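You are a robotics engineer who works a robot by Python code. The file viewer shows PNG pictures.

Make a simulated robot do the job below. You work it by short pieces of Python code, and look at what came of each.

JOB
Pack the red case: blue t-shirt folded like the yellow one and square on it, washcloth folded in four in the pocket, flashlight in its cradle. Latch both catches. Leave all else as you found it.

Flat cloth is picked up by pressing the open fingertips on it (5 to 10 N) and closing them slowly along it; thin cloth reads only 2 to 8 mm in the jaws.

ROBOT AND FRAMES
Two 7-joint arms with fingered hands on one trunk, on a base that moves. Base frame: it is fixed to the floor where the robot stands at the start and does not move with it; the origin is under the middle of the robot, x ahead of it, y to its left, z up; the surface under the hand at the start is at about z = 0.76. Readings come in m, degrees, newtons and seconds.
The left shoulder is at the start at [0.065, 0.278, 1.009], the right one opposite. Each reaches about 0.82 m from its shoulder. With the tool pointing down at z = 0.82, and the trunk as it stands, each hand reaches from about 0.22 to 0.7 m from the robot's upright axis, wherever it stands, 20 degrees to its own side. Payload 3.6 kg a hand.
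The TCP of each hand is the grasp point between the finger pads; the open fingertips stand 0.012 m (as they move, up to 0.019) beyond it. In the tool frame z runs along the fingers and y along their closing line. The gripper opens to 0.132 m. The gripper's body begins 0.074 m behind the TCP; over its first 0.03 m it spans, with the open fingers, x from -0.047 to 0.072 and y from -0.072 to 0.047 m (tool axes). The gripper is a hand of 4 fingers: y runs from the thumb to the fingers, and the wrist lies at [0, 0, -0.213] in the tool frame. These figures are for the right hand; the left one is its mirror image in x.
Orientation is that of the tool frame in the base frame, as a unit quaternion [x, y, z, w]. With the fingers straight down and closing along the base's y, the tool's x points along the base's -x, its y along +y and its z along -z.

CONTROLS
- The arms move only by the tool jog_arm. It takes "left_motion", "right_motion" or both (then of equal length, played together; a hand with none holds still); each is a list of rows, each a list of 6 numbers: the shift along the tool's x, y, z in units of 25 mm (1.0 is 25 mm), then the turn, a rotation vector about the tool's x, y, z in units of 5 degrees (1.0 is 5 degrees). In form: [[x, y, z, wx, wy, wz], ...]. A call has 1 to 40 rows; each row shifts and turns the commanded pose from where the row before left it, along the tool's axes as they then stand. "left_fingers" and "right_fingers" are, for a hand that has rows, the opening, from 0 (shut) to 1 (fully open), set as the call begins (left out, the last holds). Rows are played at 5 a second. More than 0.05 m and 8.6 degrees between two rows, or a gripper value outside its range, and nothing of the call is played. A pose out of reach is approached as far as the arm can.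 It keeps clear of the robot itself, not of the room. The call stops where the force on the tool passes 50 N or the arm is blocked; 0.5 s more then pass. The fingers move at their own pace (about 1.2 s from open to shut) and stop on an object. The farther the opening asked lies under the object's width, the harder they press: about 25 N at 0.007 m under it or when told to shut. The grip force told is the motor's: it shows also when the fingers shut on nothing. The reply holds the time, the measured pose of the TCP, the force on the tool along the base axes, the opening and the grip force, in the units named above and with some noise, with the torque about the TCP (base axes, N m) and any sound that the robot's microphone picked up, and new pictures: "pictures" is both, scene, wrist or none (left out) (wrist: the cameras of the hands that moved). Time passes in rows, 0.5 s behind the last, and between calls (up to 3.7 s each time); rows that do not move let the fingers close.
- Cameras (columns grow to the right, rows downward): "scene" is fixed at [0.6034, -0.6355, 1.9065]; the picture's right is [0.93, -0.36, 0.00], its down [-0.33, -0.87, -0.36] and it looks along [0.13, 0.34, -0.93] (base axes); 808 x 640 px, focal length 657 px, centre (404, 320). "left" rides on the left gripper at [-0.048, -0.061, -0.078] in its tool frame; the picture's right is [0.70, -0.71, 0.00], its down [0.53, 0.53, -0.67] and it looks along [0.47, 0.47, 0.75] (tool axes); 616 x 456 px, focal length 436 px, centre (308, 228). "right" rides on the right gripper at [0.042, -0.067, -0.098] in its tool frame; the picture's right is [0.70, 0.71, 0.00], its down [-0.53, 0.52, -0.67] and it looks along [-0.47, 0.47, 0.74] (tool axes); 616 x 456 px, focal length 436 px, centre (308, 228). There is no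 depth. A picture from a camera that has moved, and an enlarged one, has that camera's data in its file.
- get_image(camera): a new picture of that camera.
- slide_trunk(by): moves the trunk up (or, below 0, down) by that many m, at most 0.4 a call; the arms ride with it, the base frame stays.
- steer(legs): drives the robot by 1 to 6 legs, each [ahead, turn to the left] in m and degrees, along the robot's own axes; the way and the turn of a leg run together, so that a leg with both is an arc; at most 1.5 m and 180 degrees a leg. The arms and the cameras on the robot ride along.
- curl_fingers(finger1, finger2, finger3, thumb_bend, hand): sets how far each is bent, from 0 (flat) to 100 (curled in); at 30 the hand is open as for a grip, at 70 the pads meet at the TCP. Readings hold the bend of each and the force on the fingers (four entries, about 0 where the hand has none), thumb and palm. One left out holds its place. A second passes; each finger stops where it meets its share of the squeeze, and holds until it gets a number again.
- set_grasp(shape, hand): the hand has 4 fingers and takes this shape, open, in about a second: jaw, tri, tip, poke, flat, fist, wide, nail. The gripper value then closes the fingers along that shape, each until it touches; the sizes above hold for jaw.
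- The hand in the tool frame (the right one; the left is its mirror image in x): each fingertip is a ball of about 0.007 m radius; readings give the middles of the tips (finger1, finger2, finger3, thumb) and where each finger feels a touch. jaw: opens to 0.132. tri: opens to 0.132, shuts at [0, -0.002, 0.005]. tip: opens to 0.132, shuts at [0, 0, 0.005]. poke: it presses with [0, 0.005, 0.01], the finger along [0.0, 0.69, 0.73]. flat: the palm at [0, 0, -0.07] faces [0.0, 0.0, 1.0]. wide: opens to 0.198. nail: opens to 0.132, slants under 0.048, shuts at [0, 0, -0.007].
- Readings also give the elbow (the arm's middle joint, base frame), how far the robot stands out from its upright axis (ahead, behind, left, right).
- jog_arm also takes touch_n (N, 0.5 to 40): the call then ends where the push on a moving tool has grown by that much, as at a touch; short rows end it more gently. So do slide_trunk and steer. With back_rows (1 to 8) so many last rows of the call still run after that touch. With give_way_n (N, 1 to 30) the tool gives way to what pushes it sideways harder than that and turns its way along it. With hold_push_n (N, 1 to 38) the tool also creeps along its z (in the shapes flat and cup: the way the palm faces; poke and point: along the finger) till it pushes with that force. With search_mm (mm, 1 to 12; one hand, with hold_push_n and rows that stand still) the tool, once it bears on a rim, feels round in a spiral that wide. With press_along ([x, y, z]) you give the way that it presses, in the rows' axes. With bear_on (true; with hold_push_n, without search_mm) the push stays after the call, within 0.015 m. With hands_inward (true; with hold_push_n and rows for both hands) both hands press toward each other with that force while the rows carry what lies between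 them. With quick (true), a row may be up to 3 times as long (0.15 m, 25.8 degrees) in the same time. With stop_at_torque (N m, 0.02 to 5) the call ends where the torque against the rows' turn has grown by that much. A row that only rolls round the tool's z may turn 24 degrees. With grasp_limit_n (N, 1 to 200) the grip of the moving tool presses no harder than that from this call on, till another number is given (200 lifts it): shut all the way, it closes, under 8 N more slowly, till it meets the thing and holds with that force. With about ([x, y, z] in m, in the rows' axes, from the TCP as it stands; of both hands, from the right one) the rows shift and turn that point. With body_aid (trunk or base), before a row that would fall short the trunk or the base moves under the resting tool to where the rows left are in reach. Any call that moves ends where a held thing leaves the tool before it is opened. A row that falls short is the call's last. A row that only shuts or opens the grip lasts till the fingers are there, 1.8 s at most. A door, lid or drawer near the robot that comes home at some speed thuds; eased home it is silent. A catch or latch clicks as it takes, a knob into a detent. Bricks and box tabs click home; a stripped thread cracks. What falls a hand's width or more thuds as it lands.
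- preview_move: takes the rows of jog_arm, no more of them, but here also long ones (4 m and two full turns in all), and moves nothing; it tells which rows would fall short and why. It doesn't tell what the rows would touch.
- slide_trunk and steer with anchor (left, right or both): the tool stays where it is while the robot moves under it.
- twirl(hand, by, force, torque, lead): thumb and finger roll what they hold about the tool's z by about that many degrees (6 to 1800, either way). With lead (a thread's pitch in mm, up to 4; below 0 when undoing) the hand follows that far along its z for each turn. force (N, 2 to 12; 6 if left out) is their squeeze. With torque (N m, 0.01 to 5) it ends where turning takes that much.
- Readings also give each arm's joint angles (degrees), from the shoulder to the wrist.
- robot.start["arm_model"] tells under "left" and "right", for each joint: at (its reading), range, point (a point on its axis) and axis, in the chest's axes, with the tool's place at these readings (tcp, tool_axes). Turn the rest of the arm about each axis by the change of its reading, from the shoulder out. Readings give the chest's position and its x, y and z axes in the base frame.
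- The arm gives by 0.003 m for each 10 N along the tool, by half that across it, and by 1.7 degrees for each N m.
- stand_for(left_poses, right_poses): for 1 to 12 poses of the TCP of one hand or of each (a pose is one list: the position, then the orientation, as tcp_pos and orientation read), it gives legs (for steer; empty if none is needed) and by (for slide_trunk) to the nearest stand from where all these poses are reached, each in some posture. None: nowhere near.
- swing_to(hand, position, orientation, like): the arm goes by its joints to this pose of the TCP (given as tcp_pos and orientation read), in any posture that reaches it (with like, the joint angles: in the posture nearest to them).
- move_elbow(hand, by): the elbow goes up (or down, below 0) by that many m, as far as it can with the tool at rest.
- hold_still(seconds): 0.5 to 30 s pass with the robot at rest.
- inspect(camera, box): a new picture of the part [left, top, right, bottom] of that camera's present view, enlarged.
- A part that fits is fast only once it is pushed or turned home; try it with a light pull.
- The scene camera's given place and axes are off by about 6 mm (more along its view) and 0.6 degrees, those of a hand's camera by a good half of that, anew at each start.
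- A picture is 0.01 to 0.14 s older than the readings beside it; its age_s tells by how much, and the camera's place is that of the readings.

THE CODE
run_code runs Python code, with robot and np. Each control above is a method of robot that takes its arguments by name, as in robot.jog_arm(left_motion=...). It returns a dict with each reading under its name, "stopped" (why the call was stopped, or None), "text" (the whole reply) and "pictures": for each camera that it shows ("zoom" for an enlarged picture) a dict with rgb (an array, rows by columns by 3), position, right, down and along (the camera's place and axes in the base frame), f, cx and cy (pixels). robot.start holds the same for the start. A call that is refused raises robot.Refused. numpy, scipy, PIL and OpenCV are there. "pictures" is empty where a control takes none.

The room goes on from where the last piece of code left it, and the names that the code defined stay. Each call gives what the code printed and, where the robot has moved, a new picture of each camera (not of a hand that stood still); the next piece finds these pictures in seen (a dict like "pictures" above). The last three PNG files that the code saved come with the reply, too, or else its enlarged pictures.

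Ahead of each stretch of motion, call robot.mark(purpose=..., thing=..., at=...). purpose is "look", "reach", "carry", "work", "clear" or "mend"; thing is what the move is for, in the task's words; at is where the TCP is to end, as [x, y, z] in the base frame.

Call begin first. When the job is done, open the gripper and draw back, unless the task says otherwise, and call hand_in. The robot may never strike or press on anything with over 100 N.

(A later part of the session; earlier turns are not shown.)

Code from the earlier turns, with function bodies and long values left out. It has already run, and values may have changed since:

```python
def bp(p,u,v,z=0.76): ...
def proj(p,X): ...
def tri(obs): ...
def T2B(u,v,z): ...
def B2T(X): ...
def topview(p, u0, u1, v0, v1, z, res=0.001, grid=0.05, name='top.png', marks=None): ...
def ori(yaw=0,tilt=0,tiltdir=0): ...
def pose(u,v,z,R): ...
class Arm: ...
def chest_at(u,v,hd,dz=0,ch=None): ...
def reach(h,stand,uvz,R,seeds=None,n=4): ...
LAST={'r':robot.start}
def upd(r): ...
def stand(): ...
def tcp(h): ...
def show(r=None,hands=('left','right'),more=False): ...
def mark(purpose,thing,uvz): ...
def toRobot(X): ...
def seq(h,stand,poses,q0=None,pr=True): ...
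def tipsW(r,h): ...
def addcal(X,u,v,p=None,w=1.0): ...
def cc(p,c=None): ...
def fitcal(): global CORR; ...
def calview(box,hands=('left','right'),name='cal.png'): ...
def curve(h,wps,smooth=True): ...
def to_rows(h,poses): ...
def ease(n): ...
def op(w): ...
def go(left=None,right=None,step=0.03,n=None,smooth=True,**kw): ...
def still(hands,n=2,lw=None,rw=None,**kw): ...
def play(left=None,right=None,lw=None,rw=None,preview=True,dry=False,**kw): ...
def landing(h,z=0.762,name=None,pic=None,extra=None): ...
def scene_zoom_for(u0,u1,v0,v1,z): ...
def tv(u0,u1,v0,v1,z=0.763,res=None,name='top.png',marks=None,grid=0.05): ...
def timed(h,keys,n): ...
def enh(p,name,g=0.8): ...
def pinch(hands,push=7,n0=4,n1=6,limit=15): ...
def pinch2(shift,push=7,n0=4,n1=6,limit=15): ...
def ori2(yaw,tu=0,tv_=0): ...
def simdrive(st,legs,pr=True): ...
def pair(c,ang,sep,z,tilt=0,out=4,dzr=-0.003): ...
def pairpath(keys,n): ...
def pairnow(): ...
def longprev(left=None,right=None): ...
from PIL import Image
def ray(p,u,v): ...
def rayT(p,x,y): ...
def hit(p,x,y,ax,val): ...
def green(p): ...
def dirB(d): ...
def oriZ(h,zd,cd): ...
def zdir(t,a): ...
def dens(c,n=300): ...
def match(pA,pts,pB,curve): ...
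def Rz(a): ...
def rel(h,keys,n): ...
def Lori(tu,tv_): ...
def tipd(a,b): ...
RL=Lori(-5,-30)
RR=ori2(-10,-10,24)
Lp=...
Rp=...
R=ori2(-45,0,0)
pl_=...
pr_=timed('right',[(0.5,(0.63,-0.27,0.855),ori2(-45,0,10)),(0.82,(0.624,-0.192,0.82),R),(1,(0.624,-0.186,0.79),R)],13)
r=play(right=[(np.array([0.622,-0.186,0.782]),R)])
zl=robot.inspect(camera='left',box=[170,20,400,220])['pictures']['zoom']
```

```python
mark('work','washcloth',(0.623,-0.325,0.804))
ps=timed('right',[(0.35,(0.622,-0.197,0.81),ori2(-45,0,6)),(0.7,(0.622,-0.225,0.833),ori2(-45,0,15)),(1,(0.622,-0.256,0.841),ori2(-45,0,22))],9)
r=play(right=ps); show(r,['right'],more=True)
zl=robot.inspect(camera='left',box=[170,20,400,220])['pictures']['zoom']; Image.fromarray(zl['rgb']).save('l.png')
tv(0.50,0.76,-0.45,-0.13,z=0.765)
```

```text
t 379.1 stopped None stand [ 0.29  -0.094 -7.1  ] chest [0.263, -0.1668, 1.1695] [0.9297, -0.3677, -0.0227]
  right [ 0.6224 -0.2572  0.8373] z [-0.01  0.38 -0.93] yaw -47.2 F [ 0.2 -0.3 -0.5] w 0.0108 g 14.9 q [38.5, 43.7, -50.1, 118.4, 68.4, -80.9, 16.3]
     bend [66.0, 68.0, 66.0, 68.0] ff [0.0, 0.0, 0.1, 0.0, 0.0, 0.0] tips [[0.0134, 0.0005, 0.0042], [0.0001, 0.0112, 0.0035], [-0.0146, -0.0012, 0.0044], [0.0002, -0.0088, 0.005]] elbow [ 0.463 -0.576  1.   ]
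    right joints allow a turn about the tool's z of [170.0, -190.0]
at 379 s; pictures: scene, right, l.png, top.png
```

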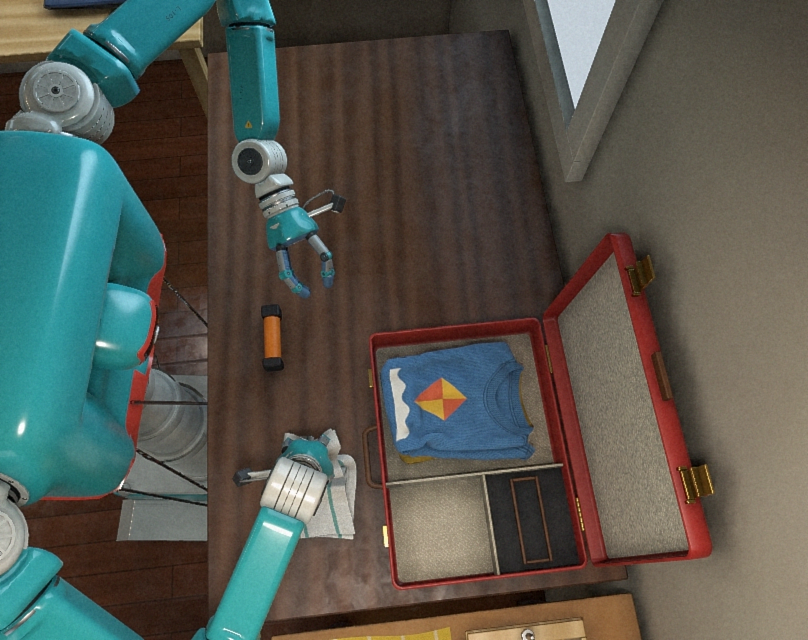

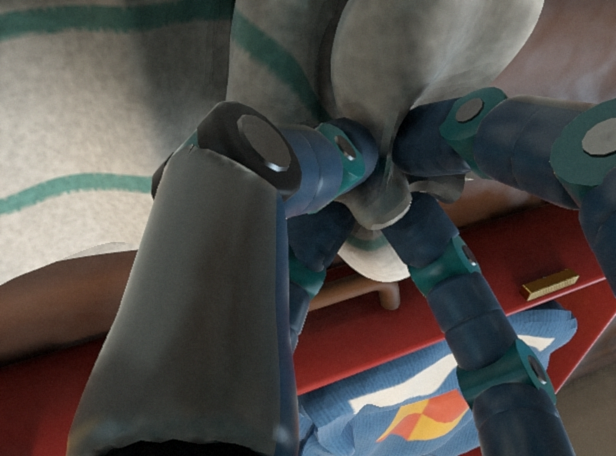

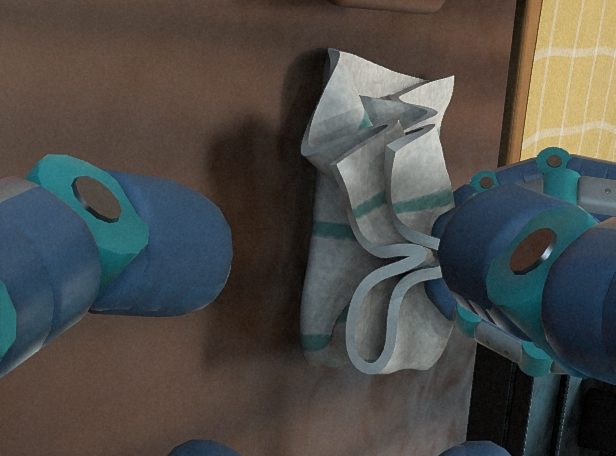

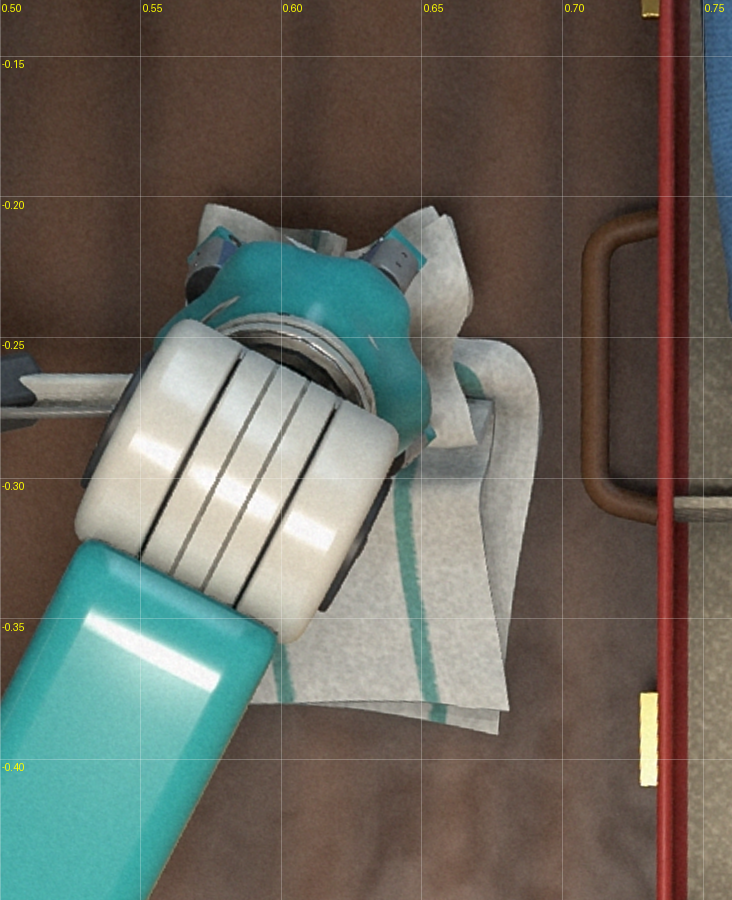

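```python
ps=timed('right',[(0.25,(0.621,-0.28,0.829),ori2(-45,0,31)),(0.55,(0.621,-0.298,0.812),ori2(-45,0,46)),(1,(0.621,-0.314,0.805),ori2(-45,0,74))],11)
r=play(right=ps); show(r,['right'])
zl=robot.inspect(camera='left',box=[170,20,400,220])['pictures']['zoom']; Image.fromarray(zl['rgb']).save('l.png')
tv(0.50,0.76,-0.45,-0.13,z=0.767)
```

```text
t 381.6 stopped None stand [ 0.29  -0.094 -7.1  ] chest [0.2628, -0.1667, 1.1695] [0.9297, -0.3677, -0.0225]
  right [ 0.6208 -0.3143  0.8053] z [ 0.    0.96 -0.28] yaw -74.7 F [-0.  -0.3 -0.5] w 0.0112 g 15.0 q [12.5, 41.3, -28.2, 87.6, 118.8, -71.6, -51.1]
    right joints allow a turn about the tool's z of [250.0, -120.0]
at 382 s; pictures: scene, right, l.png, top.png
```

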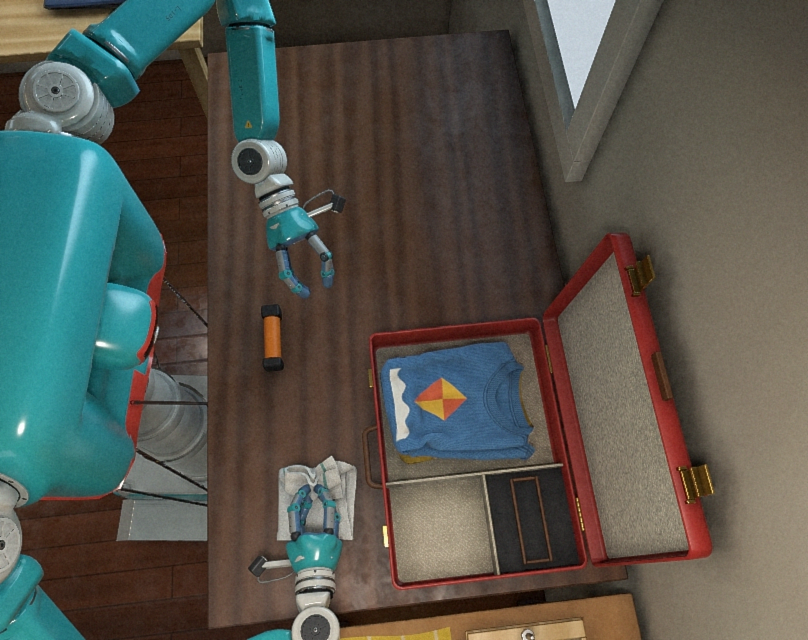

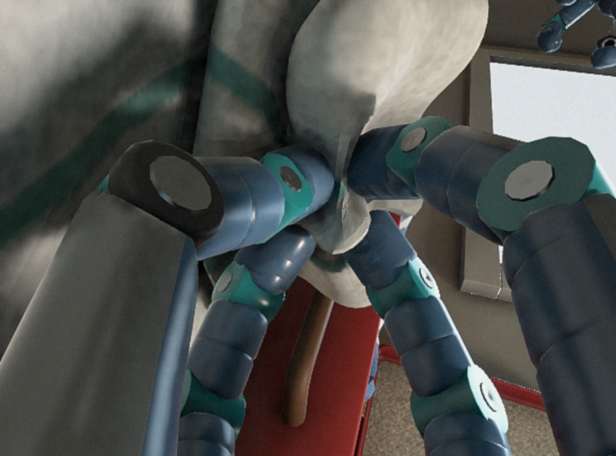

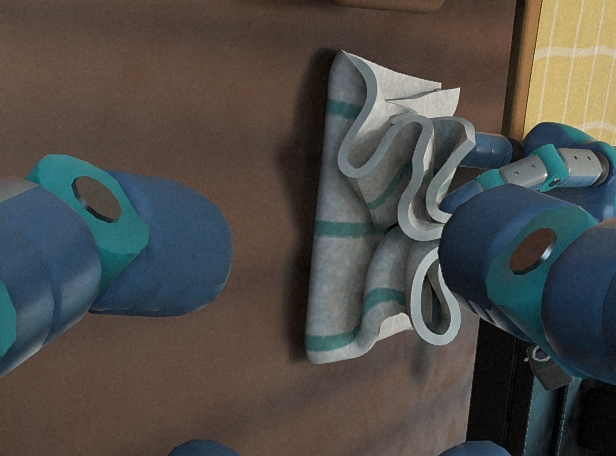

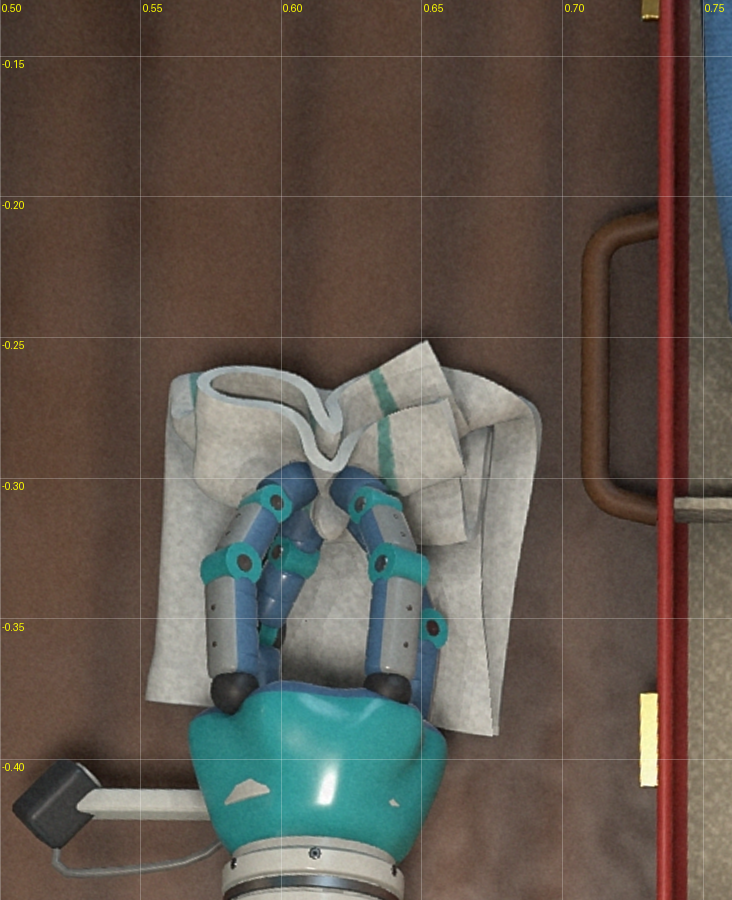

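```python
ps=timed('right',[(1,(0.620,-0.328,0.806),ori2(-45,0,80))],2)
r=play(right=ps); show(r,['right'])
zl=robot.inspect(camera='left',box=[170,20,400,220])['pictures']['zoom']; Image.fromarray(zl['rgb']).save('l.png')
tv(0.50,0.76,-0.45,-0.13,z=0.767)
```

```text
t 382.4 stopped None stand [ 0.29  -0.094 -7.1  ] chest [0.2628, -0.1667, 1.1695] [0.9297, -0.3676, -0.0225]
  right [ 0.6201 -0.3283  0.8061] z [-0.    0.98 -0.17] yaw -79.8 F [-0.1 -0.1 -0.7] w 0.0112 g 15.5 q [12.2, 39.4, -26.1, 81.3, 123.9, -77.4, -56.5]
    right joints allow a turn about the tool's z of [250.0, -120.0]
at 383 s; pictures: scene, right, l.png, top.png
```

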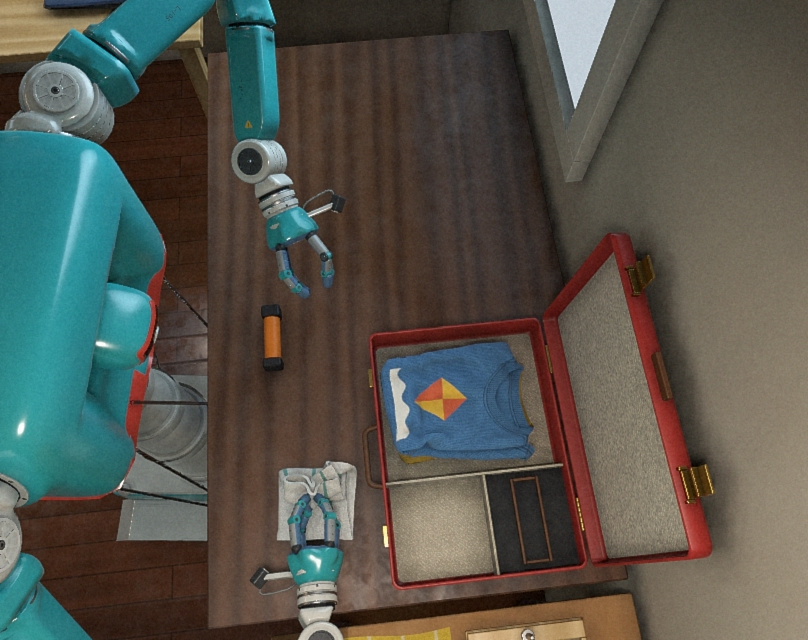

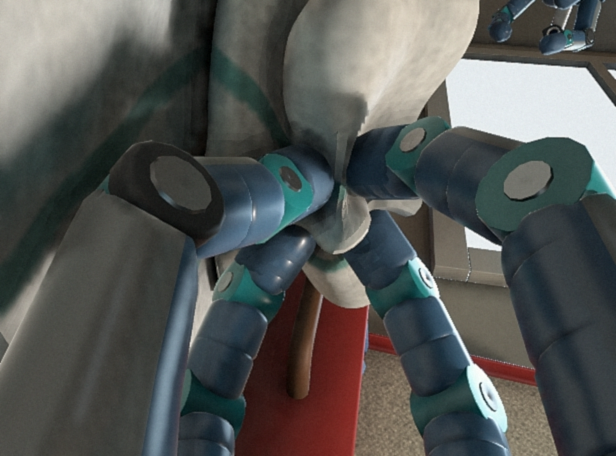

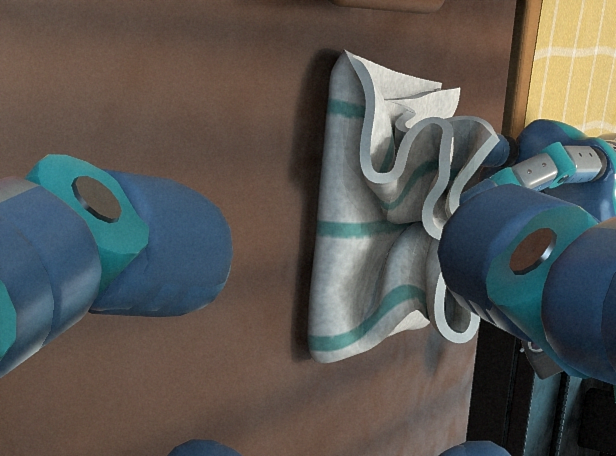

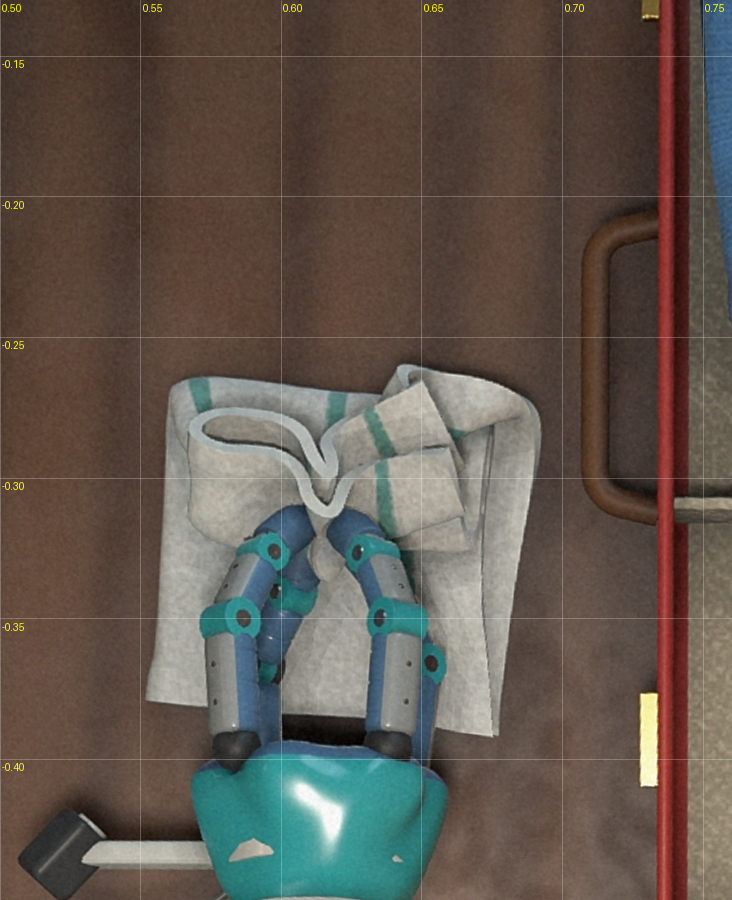

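```python
mark('clear','washcloth',(0.62,-0.40,0.86))
ps=[(np.array(p),R_) for p,R_ in [((0.62,-0.330,0.807),ori2(-45,0,80)),((0.62,-0.342,0.812),ori2(-45,0,77)),((0.62,-0.365,0.82),ori2(-45,0,70)),((0.62,-0.386,0.835),ori2(-45,0,62)),((0.62,-0.396,0.85),ori2(-45,0,54)),((0.62,-0.398,0.86),ori2(-45,0,46))]]
r=play(right=ps,rw=0.048); show(r,['right'])
zl=robot.inspect(camera='left',box=[170,20,400,220])['pictures']['zoom']; Image.fromarray(zl['rgb']).save('l.png')
tv(0.50,0.76,-0.45,-0.13,z=0.772)
```

```text
t 384.3 stopped None stand [ 0.29  -0.094 -7.1  ] chest [0.2629, -0.1668, 1.1697] [0.9297, -0.3676, -0.0225]
  right [ 0.6209 -0.3979  0.8607] z [-0.    0.72 -0.69] yaw -55.3 F [ 0.1 -0.3 -0.7] w 0.0492 g 0.0 q [18.6, 62.6, -28.3, 106.0, 106.3, -70.6, -27.9]
    right joints allow a turn about the tool's z of [210.0, -140.0]
at 384 s; pictures: scene, right, l.png, top.png
```

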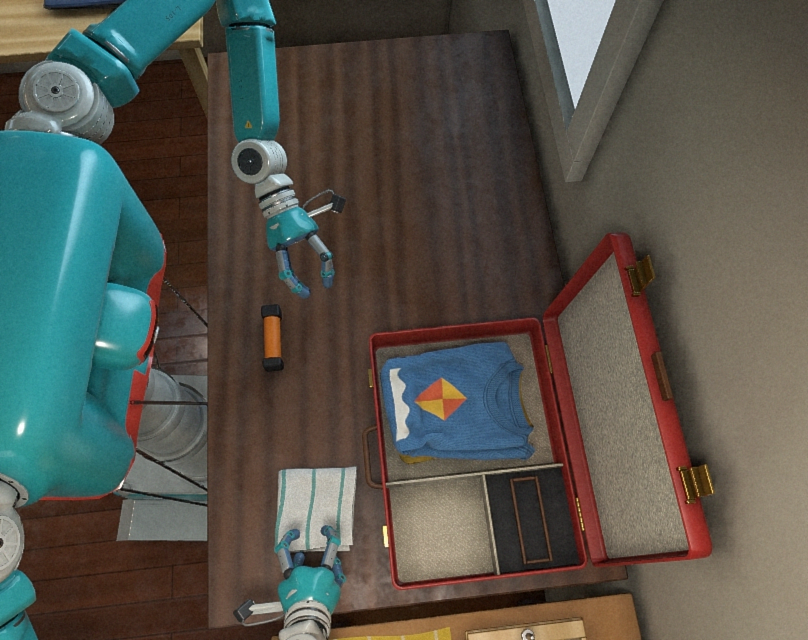

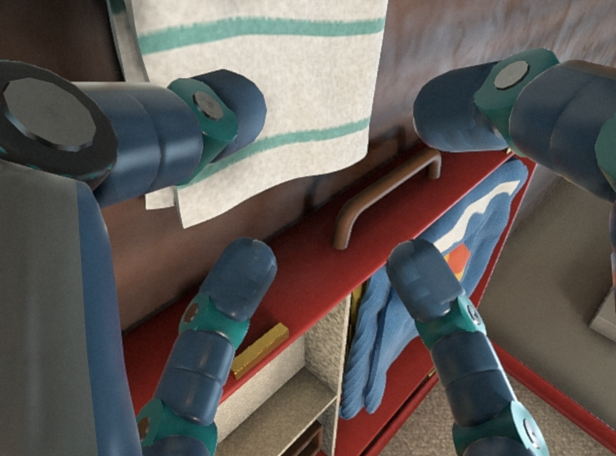

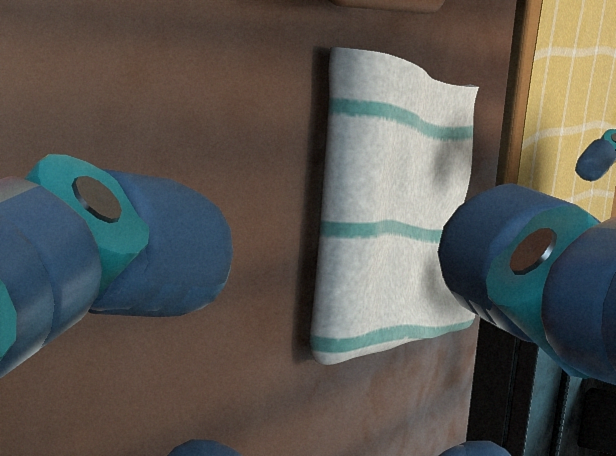

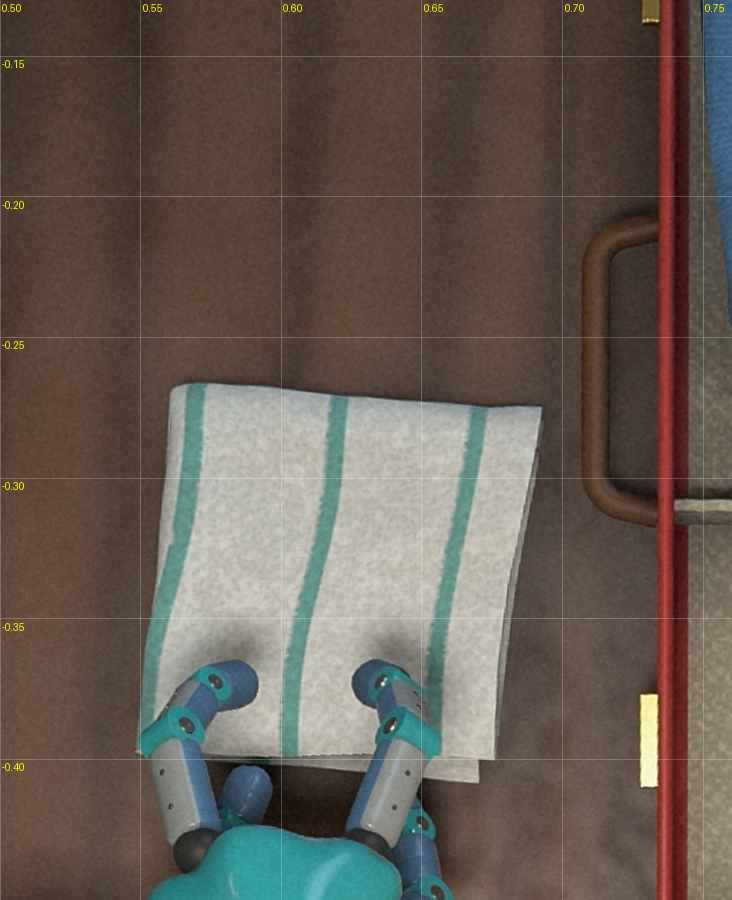

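```python
RG=ori2(-3.5,0,-13)
mark('reach','washcloth',(0.626,-0.261,0.776))
ps=timed('right',[(0.6,(0.624,-0.30,0.845),ori2(-20,0,10)),(1,(0.626,-0.260,0.80),RG)],11)
r=play(right=ps,rw=0.008); show(r,['right'],more=True)
r=upd(robot.curl_fingers(thumb_bend=48,hand='right')); show(r,['right'],more=True)
print([B2T(x).round(4) for x in tipsW(LAST['r'],'right')])
landing('right',z=0.769)
zl=robot.inspect(camera='left',box=[170,20,400,220])['pictures']['zoom']; Image.fromarray(zl['rgb']).save('l.png')
```

```text
t 386.9 stopped None stand [ 0.29  -0.094 -7.1  ] chest [0.263, -0.1667, 1.1702] [0.9297, -0.3676, -0.0225]
  right [ 0.625  -0.2594  0.7989] z [-0.   -0.23 -0.97] yaw -3.4 F [ 0.4  0.1 -0.5] w 0.008 g 0.1 q [57.7, 28.9, -74.9, 106.9, 58.6, -101.2, -6.5]
     bend [68.0, 68.0, 68.0, 67.0] ff [0.0, 0.0, 0.0, 0.0, 0.1, 0.0] tips [[0.0096, 0.0001, 0.0059], [0.0004, 0.0102, 0.005], [-0.0101, -0.0001, 0.0049], [-0.0001, -0.0112, 0.0051]] elbow [ 0.551 -0.489  1.032]
    right joints allow a turn about the tool's z of [190.0, -170.0]
t 388.2 stopped None stand [ 0.29  -0.094 -7.1  ] chest [0.263, -0.1668, 1.17] [0.9297, -0.3676, -0.0225]
  right [ 0.6253 -0.2594  0.7989] z [-0.01 -0.23 -0.97] yaw -3.4 F [ 0.6  0.1 -0.5] w 0.0276 g 0.0 q [57.7, 28.9, -74.8, 106.9, 58.7, -101.2, -6.6]
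     bend [68.0, 68.0, 68.0, 49.0] ff [0.1, 0.1, 0.0, 0.1, 0.0, 0.1] tips [[0.0096, 0.0001, 0.0059], [0.0004, 0.0102, 0.005], [-0.0101, -0.0001, 0.0049], [-0.0003, -0.0411, 0.0046]] elbow [ 0.551 -0.489  1.032]
    left_mean force [1.82, 0.0, 0.53]
    right_mean force [0.31, 0.03, -0.41]
[array([ 0.6157, -0.2601,  0.7931]), array([ 0.6255, -0.2506,  0.7917]), array([ 0.6353, -0.2612,  0.7942]), array([ 0.6232, -0.3004,  0.8039])]
at 388 s; pictures: scene, right, right_land.png, l.png
```

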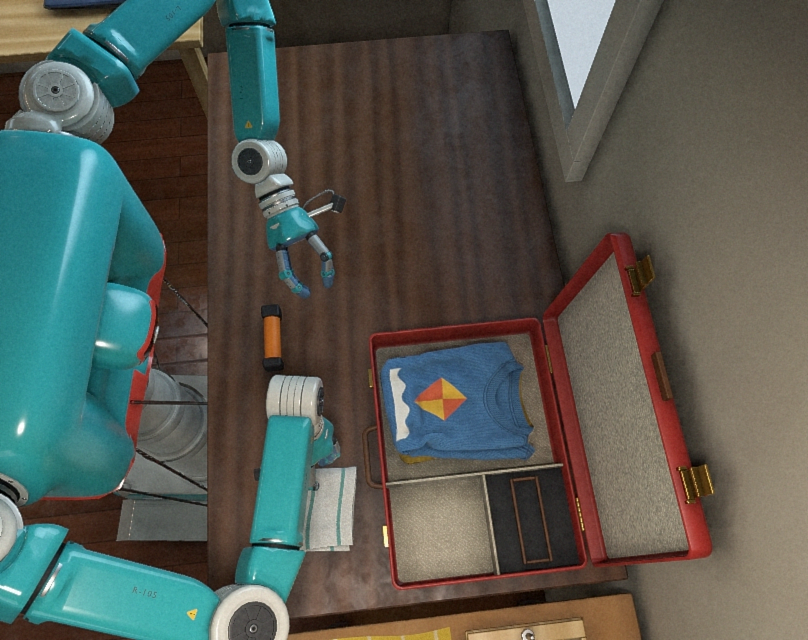

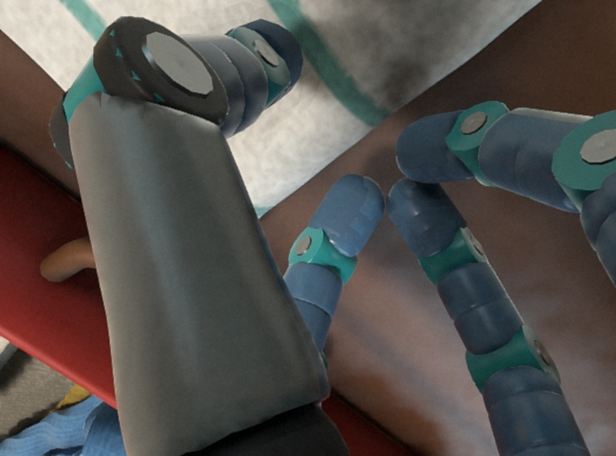

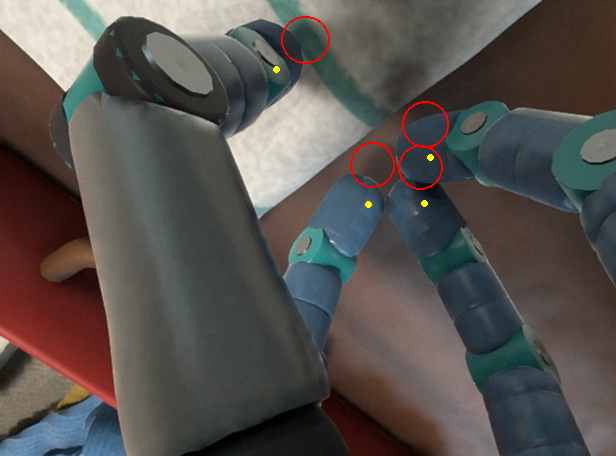

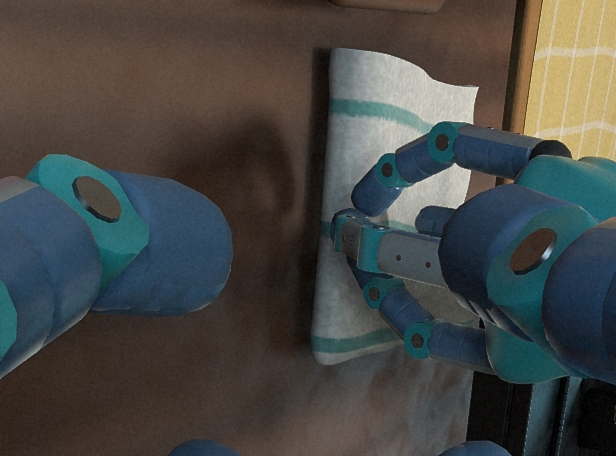

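```python
r=play(right=[(np.array([0.627,-0.2595,0.788]),RG),(np.array([0.628,-0.2595,0.780]),RG)]); show(r,['right'])
r=still(['right'],4,hold_push_n=7); show(r,['right'],more=True)
r=upd(robot.curl_fingers(thumb_bend=72,hand='right')); show(r,['right'],more=True)
Image.fromarray(robot.get_image(camera='right')['pictures']['right']['rgb']).save('r0.png')
```

```text
t 388.9 stopped None stand [ 0.29  -0.094 -7.1  ] chest [0.263, -0.1668, 1.17] [0.9297, -0.3677, -0.0225]
  right [ 0.6278 -0.2599  0.7801] z [ 0.   -0.22 -0.98] yaw -3.5 F [ 0.3  0.2 -0.5] w 0.0294 g 0.0 q [56.3, 28.5, -76.1, 104.8, 56.4, -98.6, -7.7]
    right joints allow a turn about the tool's z of [190.0, -170.0]
t 390.0 stopped None stand [ 0.29  -0.094 -7.1  ] chest [0.2626, -0.1663, 1.1702] [0.9297, -0.3677, -0.0219]
  right [ 0.6283 -0.2608  0.7721] z [ 0.   -0.22 -0.97] yaw -3.5 F [-0.4  1.8  5.9] w 0.0292 g 2.3 q [55.8, 28.4, -76.7, 103.8, 55.5, -97.6, -8.2]
     bend [68.0, 69.0, 68.0, 48.0] ff [1.2, 2.6, 0.9, 0.0, 0.1, 0.0] tips [[0.0096, 0.0001, 0.0059], [0.0002, 0.0094, 0.004], [-0.0101, -0.0001, 0.0049], [0.0004, -0.0439, 0.0054]] elbow [ 0.545 -0.489  1.021]
    left_mean force [1.74, -0.02, 0.67]
    right_mean force [0.42, 0.61, 1.44]
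    right_touch [[0.0093, 0.0036, 0.0113], [0.0043, 0.0068, 0.0126], [-0.0088, 0.0042, 0.013], None]
    right joints allow a turn about the tool's z of [200.0, -180.0]
t 391.2 stopped None stand [ 0.29  -0.094 -7.1  ] chest [0.2621, -0.1664, 1.1703] [0.9297, -0.3677, -0.0216]
  right [ 0.628  -0.2635  0.7742] z [ 0.01 -0.24 -0.97] yaw -3.6 F [-0.9 -4.2 13.6] w 0.0214 g 0.1 q [56.1, 28.2, -76.9, 103.8, 55.5, -98.6, -7.9]
     bend [68.0, 68.0, 68.0, 60.0] ff [0.0, 0.0, 0.0, 0.0, 0.0, 0.0] tips [[0.0096, 0.0001, 0.0059], [0.0003, 0.0096, 0.0045], [-0.0117, -0.0001, 0.005], [0.0008, -0.0339, 0.0098]] elbow [ 0.546 -0.487  1.022]
    left_mean force [1.83, 0.05, 0.58]
    right_mean force [-0.92, -0.6, 9.18]
at 391 s; pictures: scene, right, r0.png
```

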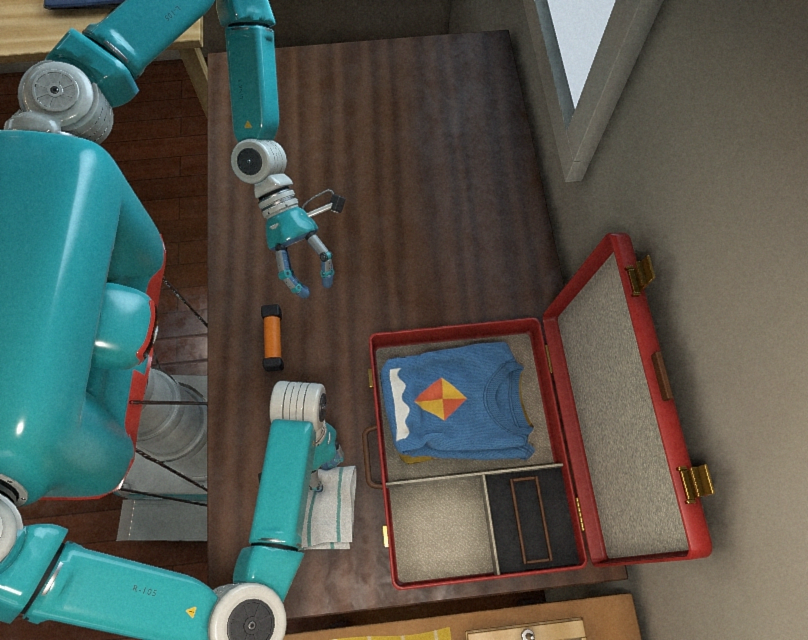

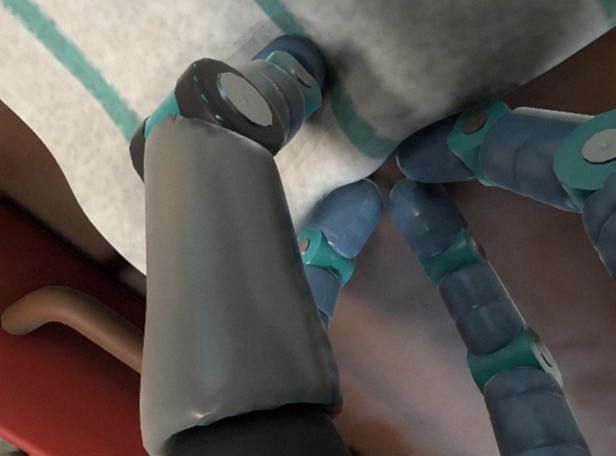

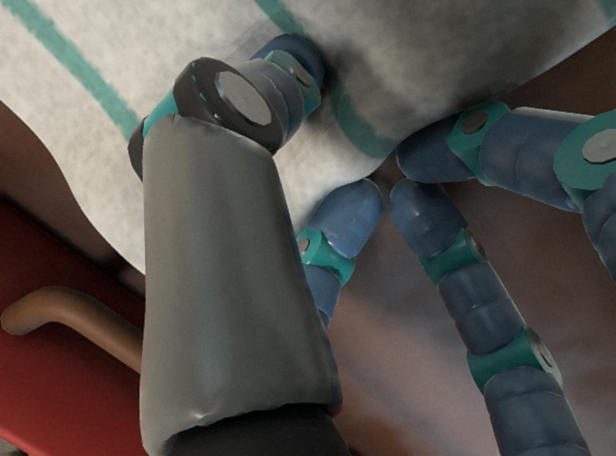

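```python
r=still(['right'],4,hold_push_n=7); show(r,['right'],more=True)
print([B2T(x).round(4) for x in tipsW(LAST['r'],'right')])
zl=robot.inspect(camera='left',box=[170,20,400,220])['pictures']['zoom']; Image.fromarray(zl['rgb']).save('l.png')
```

```text
t 392.6 stopped None stand [ 0.29  -0.094 -7.1  ] chest [0.2625, -0.1665, 1.1703] [0.9297, -0.3677, -0.022]
  right [ 0.6286 -0.2619  0.7771] z [ 0.01 -0.23 -0.97] yaw -3.8 F [ 0.2 -3.4 10.5] w 0.0098 g 0.1 q [56.3, 28.3, -76.5, 104.2, 55.8, -98.7, -7.8]
     bend [69.0, 68.0, 68.0, 65.0] ff [0.1, 0.0, 0.0, 0.0, 0.1, 0.0] tips [[0.0096, 0.0001, 0.0059], [0.0003, 0.0096, 0.0045], [-0.0117, -0.0001, 0.005], [0.0003, -0.0219, 0.0088]] elbow [ 0.547 -0.488  1.023]
    left_mean force [1.78, 0.1, 0.54]
    right_mean force [-0.95, -3.48, 11.13]
    right joints allow a turn about the tool's z of [190.0, -180.0]
[array([ 0.6191, -0.2627,  0.7711]), array([ 0.629 , -0.2537,  0.7705]), array([ 0.6404, -0.2639,  0.7725]), array([ 0.627 , -0.2852,  0.7737])]
at 393 s; pictures: scene, right, l.png
```

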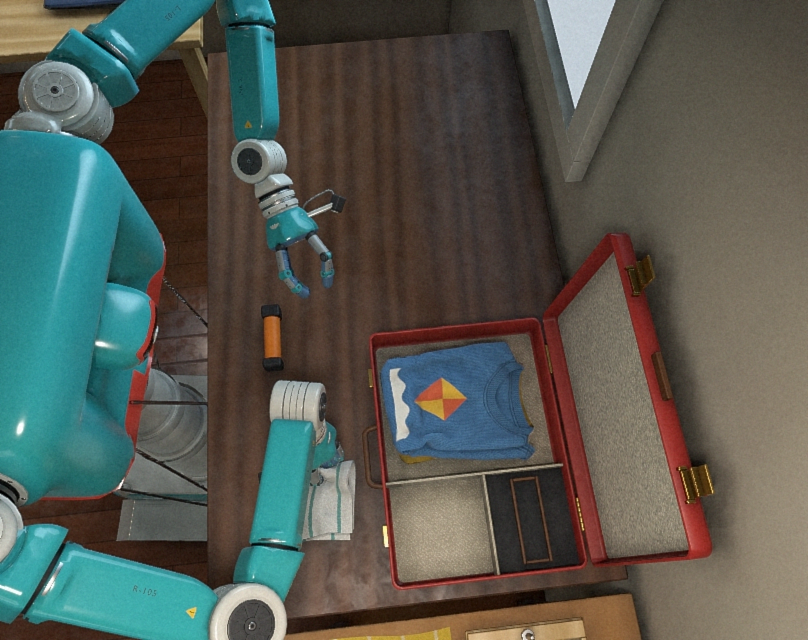

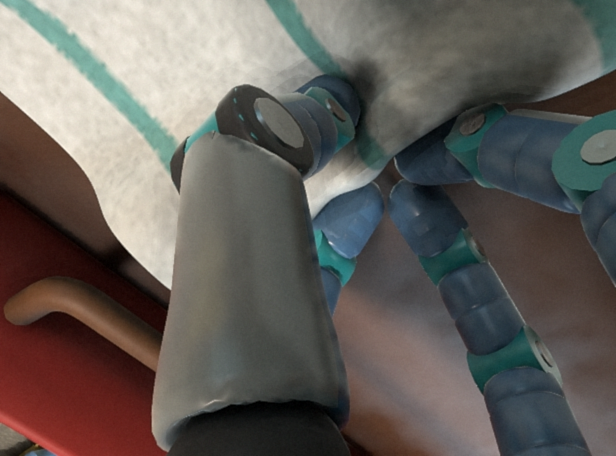

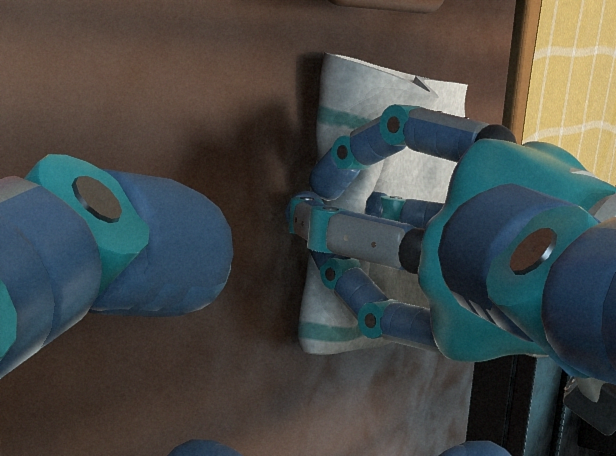

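```python
r=still(['right'],2,rw=0,hold_push_n=4,grasp_limit_n=15); show(r,['right'],more=True)
Image.fromarray(robot.get_image(camera='right')['pictures']['right']['rgb']).save('r0.png')
mark('carry','washcloth',(0.866,-0.392,0.799))
ps=timed('right',[(0.45,(0.628,-0.267,0.803),ori2(-3.5,0,-13)),(1,(0.628,-0.29,0.845),ori2(-8,0,-10))],6)
r=play(right=ps); show(r,['right'],more=True)
zl=robot.inspect(camera='left',box=[170,20,400,220])['pictures']['zoom']; Image.fromarray(zl['rgb']).save('l.png')
```

```text
t 393.5 stopped None stand [ 0.29  -0.094 -7.1  ] chest [0.2626, -0.1663, 1.1703] [0.9297, -0.3677, -0.022]
  right [ 0.6287 -0.2609  0.7783] z [ 0.01 -0.23 -0.97] yaw -3.5 F [ 0.2 -0.6  7.1] w 0.0 g 7.6 q [56.3, 28.4, -76.3, 104.4, 56.0, -98.6, -7.9]
     bend [66.0, 65.0, 66.0, 65.0] ff [0.0, 0.1, 0.1, 0.1, 0.1, 0.0] tips [[0.0065, 0.0008, 0.0101], [0.0008, 0.0069, 0.0104], [-0.0069, 0.0002, 0.0097], [0.0003, -0.0219, 0.0088]] elbow [ 0.547 -0.488  1.024]
    left_mean force [1.78, 0.08, 0.47]
    right_mean force [-0.34, -2.0, 7.24]
    right joints allow a turn about the tool's z of [190.0, -180.0]
t 395.2 stopped None stand [ 0.29  -0.094 -7.1  ] chest [0.2631, -0.1666, 1.1698] [0.9297, -0.3677, -0.0226]
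  right [ 0.6276 -0.29    0.8426] z [-0.01 -0.17 -0.99] yaw -8.0 F [ 0.1  0.1 -0.9] w 0.0006 g 14.7 q [60.7, 38.4, -71.6, 115.0, 65.8, -99.3, -3.0]
     bend [68.0, 66.0, 71.0, 66.0] ff [0.1, 0.0, 0.1, 0.0, 0.1, 0.0] tips [[0.0041, 0.0006, 0.0086], [0.0005, 0.0062, 0.01], [-0.0043, -0.0001, 0.0062], [0.0002, -0.0182, 0.009]] elbow [ 0.548 -0.531  1.067]
    right joints allow a turn about the tool's z of [180.0, -170.0]
at 395 s; pictures: scene, right, r0.png, l.png
```

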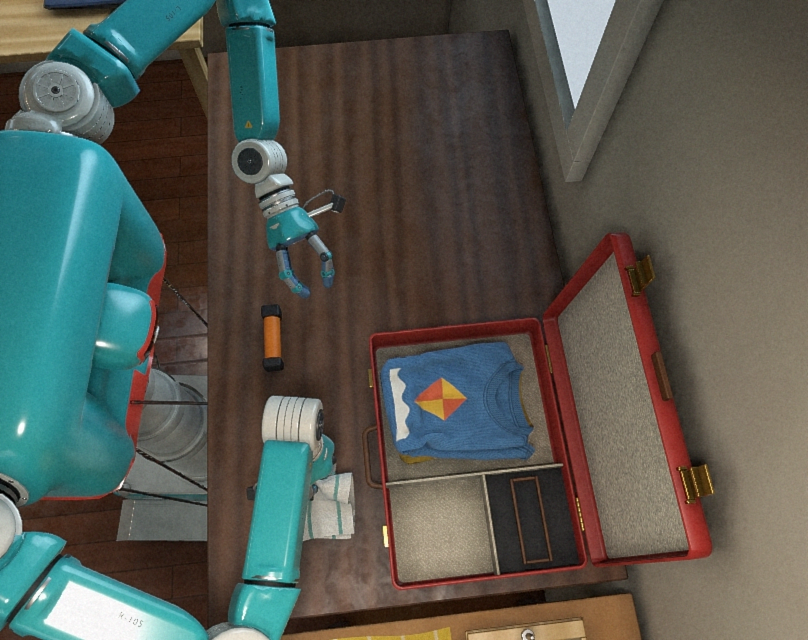

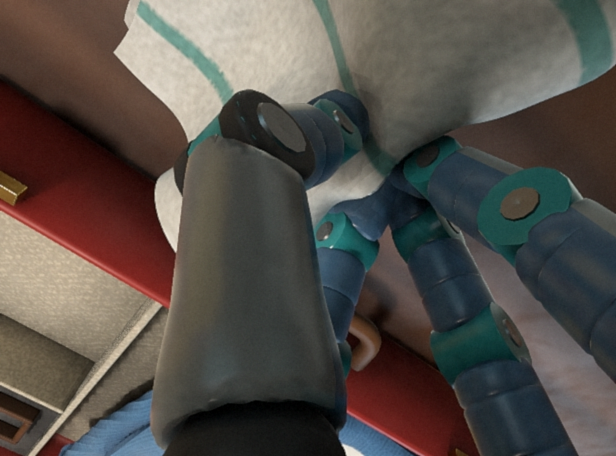

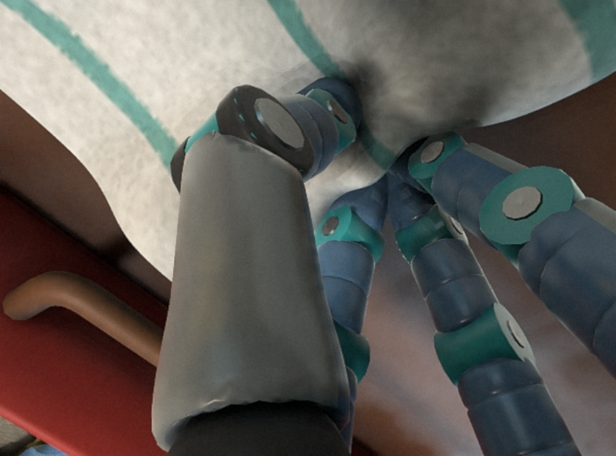

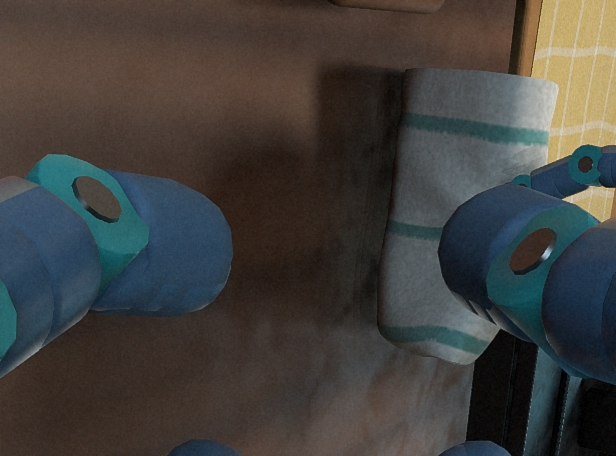

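```python
ps=timed('right',[(0.4,(0.63,-0.345,0.905),ori2(-35,0,-3)),(1,(0.665,-0.39,0.93),ori2(-93,-6,0))],15)
r=play(right=ps); show(r,['right'],more=True)
pl=robot.get_image(camera='left')['pictures']['left']
zl=robot.inspect(camera='left',box=[300,0,560,230])['pictures']['zoom']; enh(zl,'l.png')
zs=robot.inspect(camera='scene',box=[270,470,400,600])['pictures']['zoom']; enh(zs,'a.png')
```

```text
t 398.6 stopped None stand [ 0.29  -0.094 -7.1  ] chest [0.2629, -0.1667, 1.1699] [0.9297, -0.3677, -0.0225]
  right [ 0.6641 -0.3912  0.9296] z [-0.1   0.01 -0.99] yaw -93.4 F [-0.1  0.2 -0.5] w 0.0004 g 14.9 q [59.0, 57.4, -53.6, 111.3, 84.9, -98.8, 59.3]
     bend [68.0, 66.0, 71.0, 66.0] ff [0.1, 0.1, 0.0, 0.0, 0.0, 0.0] tips [[0.0058, -0.0003, 0.0092], [0.0005, 0.0062, 0.01], [-0.0009, 0.0003, 0.0049], [0.0002, -0.0182, 0.009]] elbow [ 0.498 -0.612  1.119]
    right joints allow a turn about the tool's z of [110.0, -230.0]
at 399 s; pictures: scene, right, l.png, a.png
```

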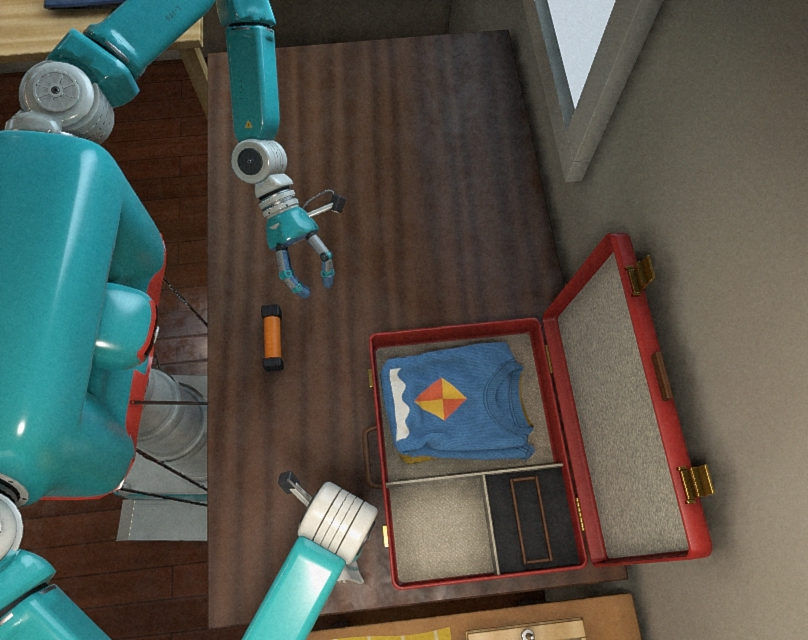

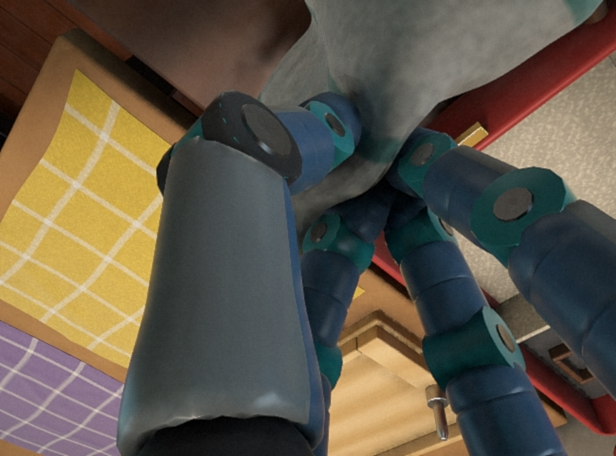

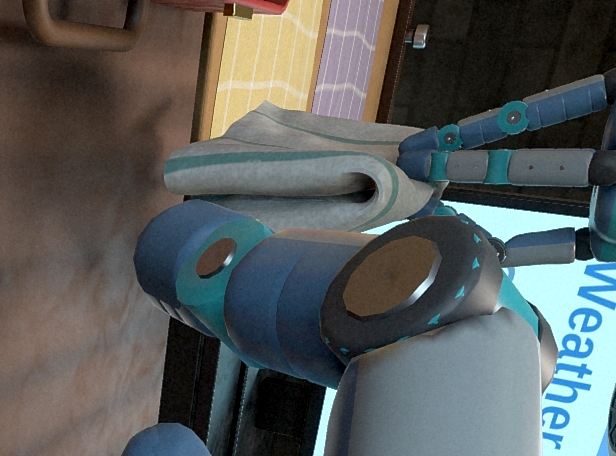

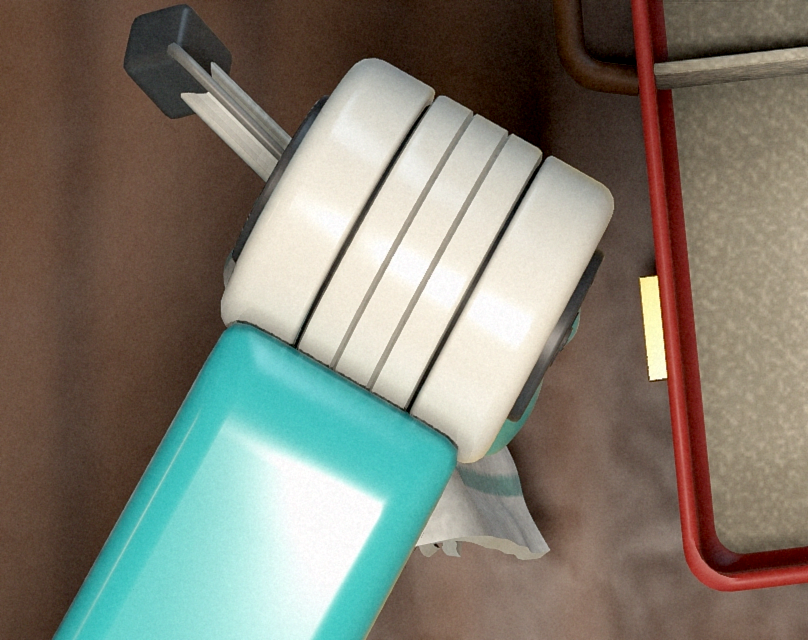

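```python
S=cc(zs)
X,e=tri([(S,546,552),(zl,267,103)]); print('L1 corner',B2T(X).round(4),np.round(e,4))
for z_ in (0.82,0.87,0.92): print(z_,hit(S,425,550,2,z_).round(3),hit(S,455,553,2,z_).round(3))
pr=robot.get_image(camera='right')['pictures']['right']
X,e=tri([(pr,590,12),(zl,392,175)]); print('+v fold corner',B2T(X).round(4),np.round(e,4))
for v_ in (-0.32,-0.335,-0.35): print(v_,hit(zl,168,175,1,v_).round(3),hit(zl,395,185,1,v_).round(3))
```

```text
L1 corner [ 0.6906 -0.4584  0.827 ] [0.0012 0.0012]
0.82 [ 0.654 -0.454  0.82 ] [ 0.663 -0.456  0.82 ]
0.87 [ 0.658 -0.454  0.87 ] [ 0.667 -0.456  0.87 ]
0.92 [ 0.663 -0.454  0.92 ] [ 0.671 -0.456  0.92 ]
+v fold corner [ 0.6642 -0.3392  0.924 ] [0.0018 0.0018]
-0.32 [ 0.657 -0.32   0.821] [ 0.663 -0.32   0.93 ]
-0.335 [ 0.655 -0.335  0.815] [ 0.662 -0.335  0.928]
-0.35 [ 0.653 -0.35   0.81 ] [ 0.66  -0.35   0.925]
at 400 s; pictures: none, as the robot has not moved
```

```python
Y=-93
ps=timed('right',[(0.16,(0.703,-0.394,0.913),ori2(Y,-8,0)),(0.40,(0.767,-0.392,0.899),ori2(Y,-10,0)),(0.66,(0.822,-0.388,0.864),ori2(Y,-8,0)),(0.86,(0.854,-0.387,0.826),ori2(Y,-4,0)),(1,(0.863,-0.387,0.801),ori2(Y,-3,0))],17)
r=play(right=ps); show(r,['right'],more=True)
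tv(0.68,0.98,-0.52,-0.26,z=0.776)
```

```text
t 404.3 stopped None stand [ 0.29  -0.094 -7.1  ] chest [0.2633, -0.1666, 1.1699] [0.9297, -0.3677, -0.0227]
  right [ 0.8634 -0.3863  0.8008] z [-0.06 -0.   -1.  ] yaw -92.7 F [-0.3 -0.1 -0.1] w 0.0006 g 15.1 q [70.8, 18.7, -61.1, 27.1, 72.9, -80.6, 15.6]
     bend [68.0, 66.0, 72.0, 66.0] ff [0.1, 0.0, 0.0, 0.0, 0.0, 0.0] tips [[0.0058, -0.0003, 0.0092], [0.0005, 0.0062, 0.01], [-0.0009, 0.0003, 0.0049], [0.0002, -0.0182, 0.009]] elbow [ 0.596 -0.422  1.086]
    right joints allow a turn about the tool's z of [150.0, -190.0]
at 404 s; pictures: scene, right, top.png
```

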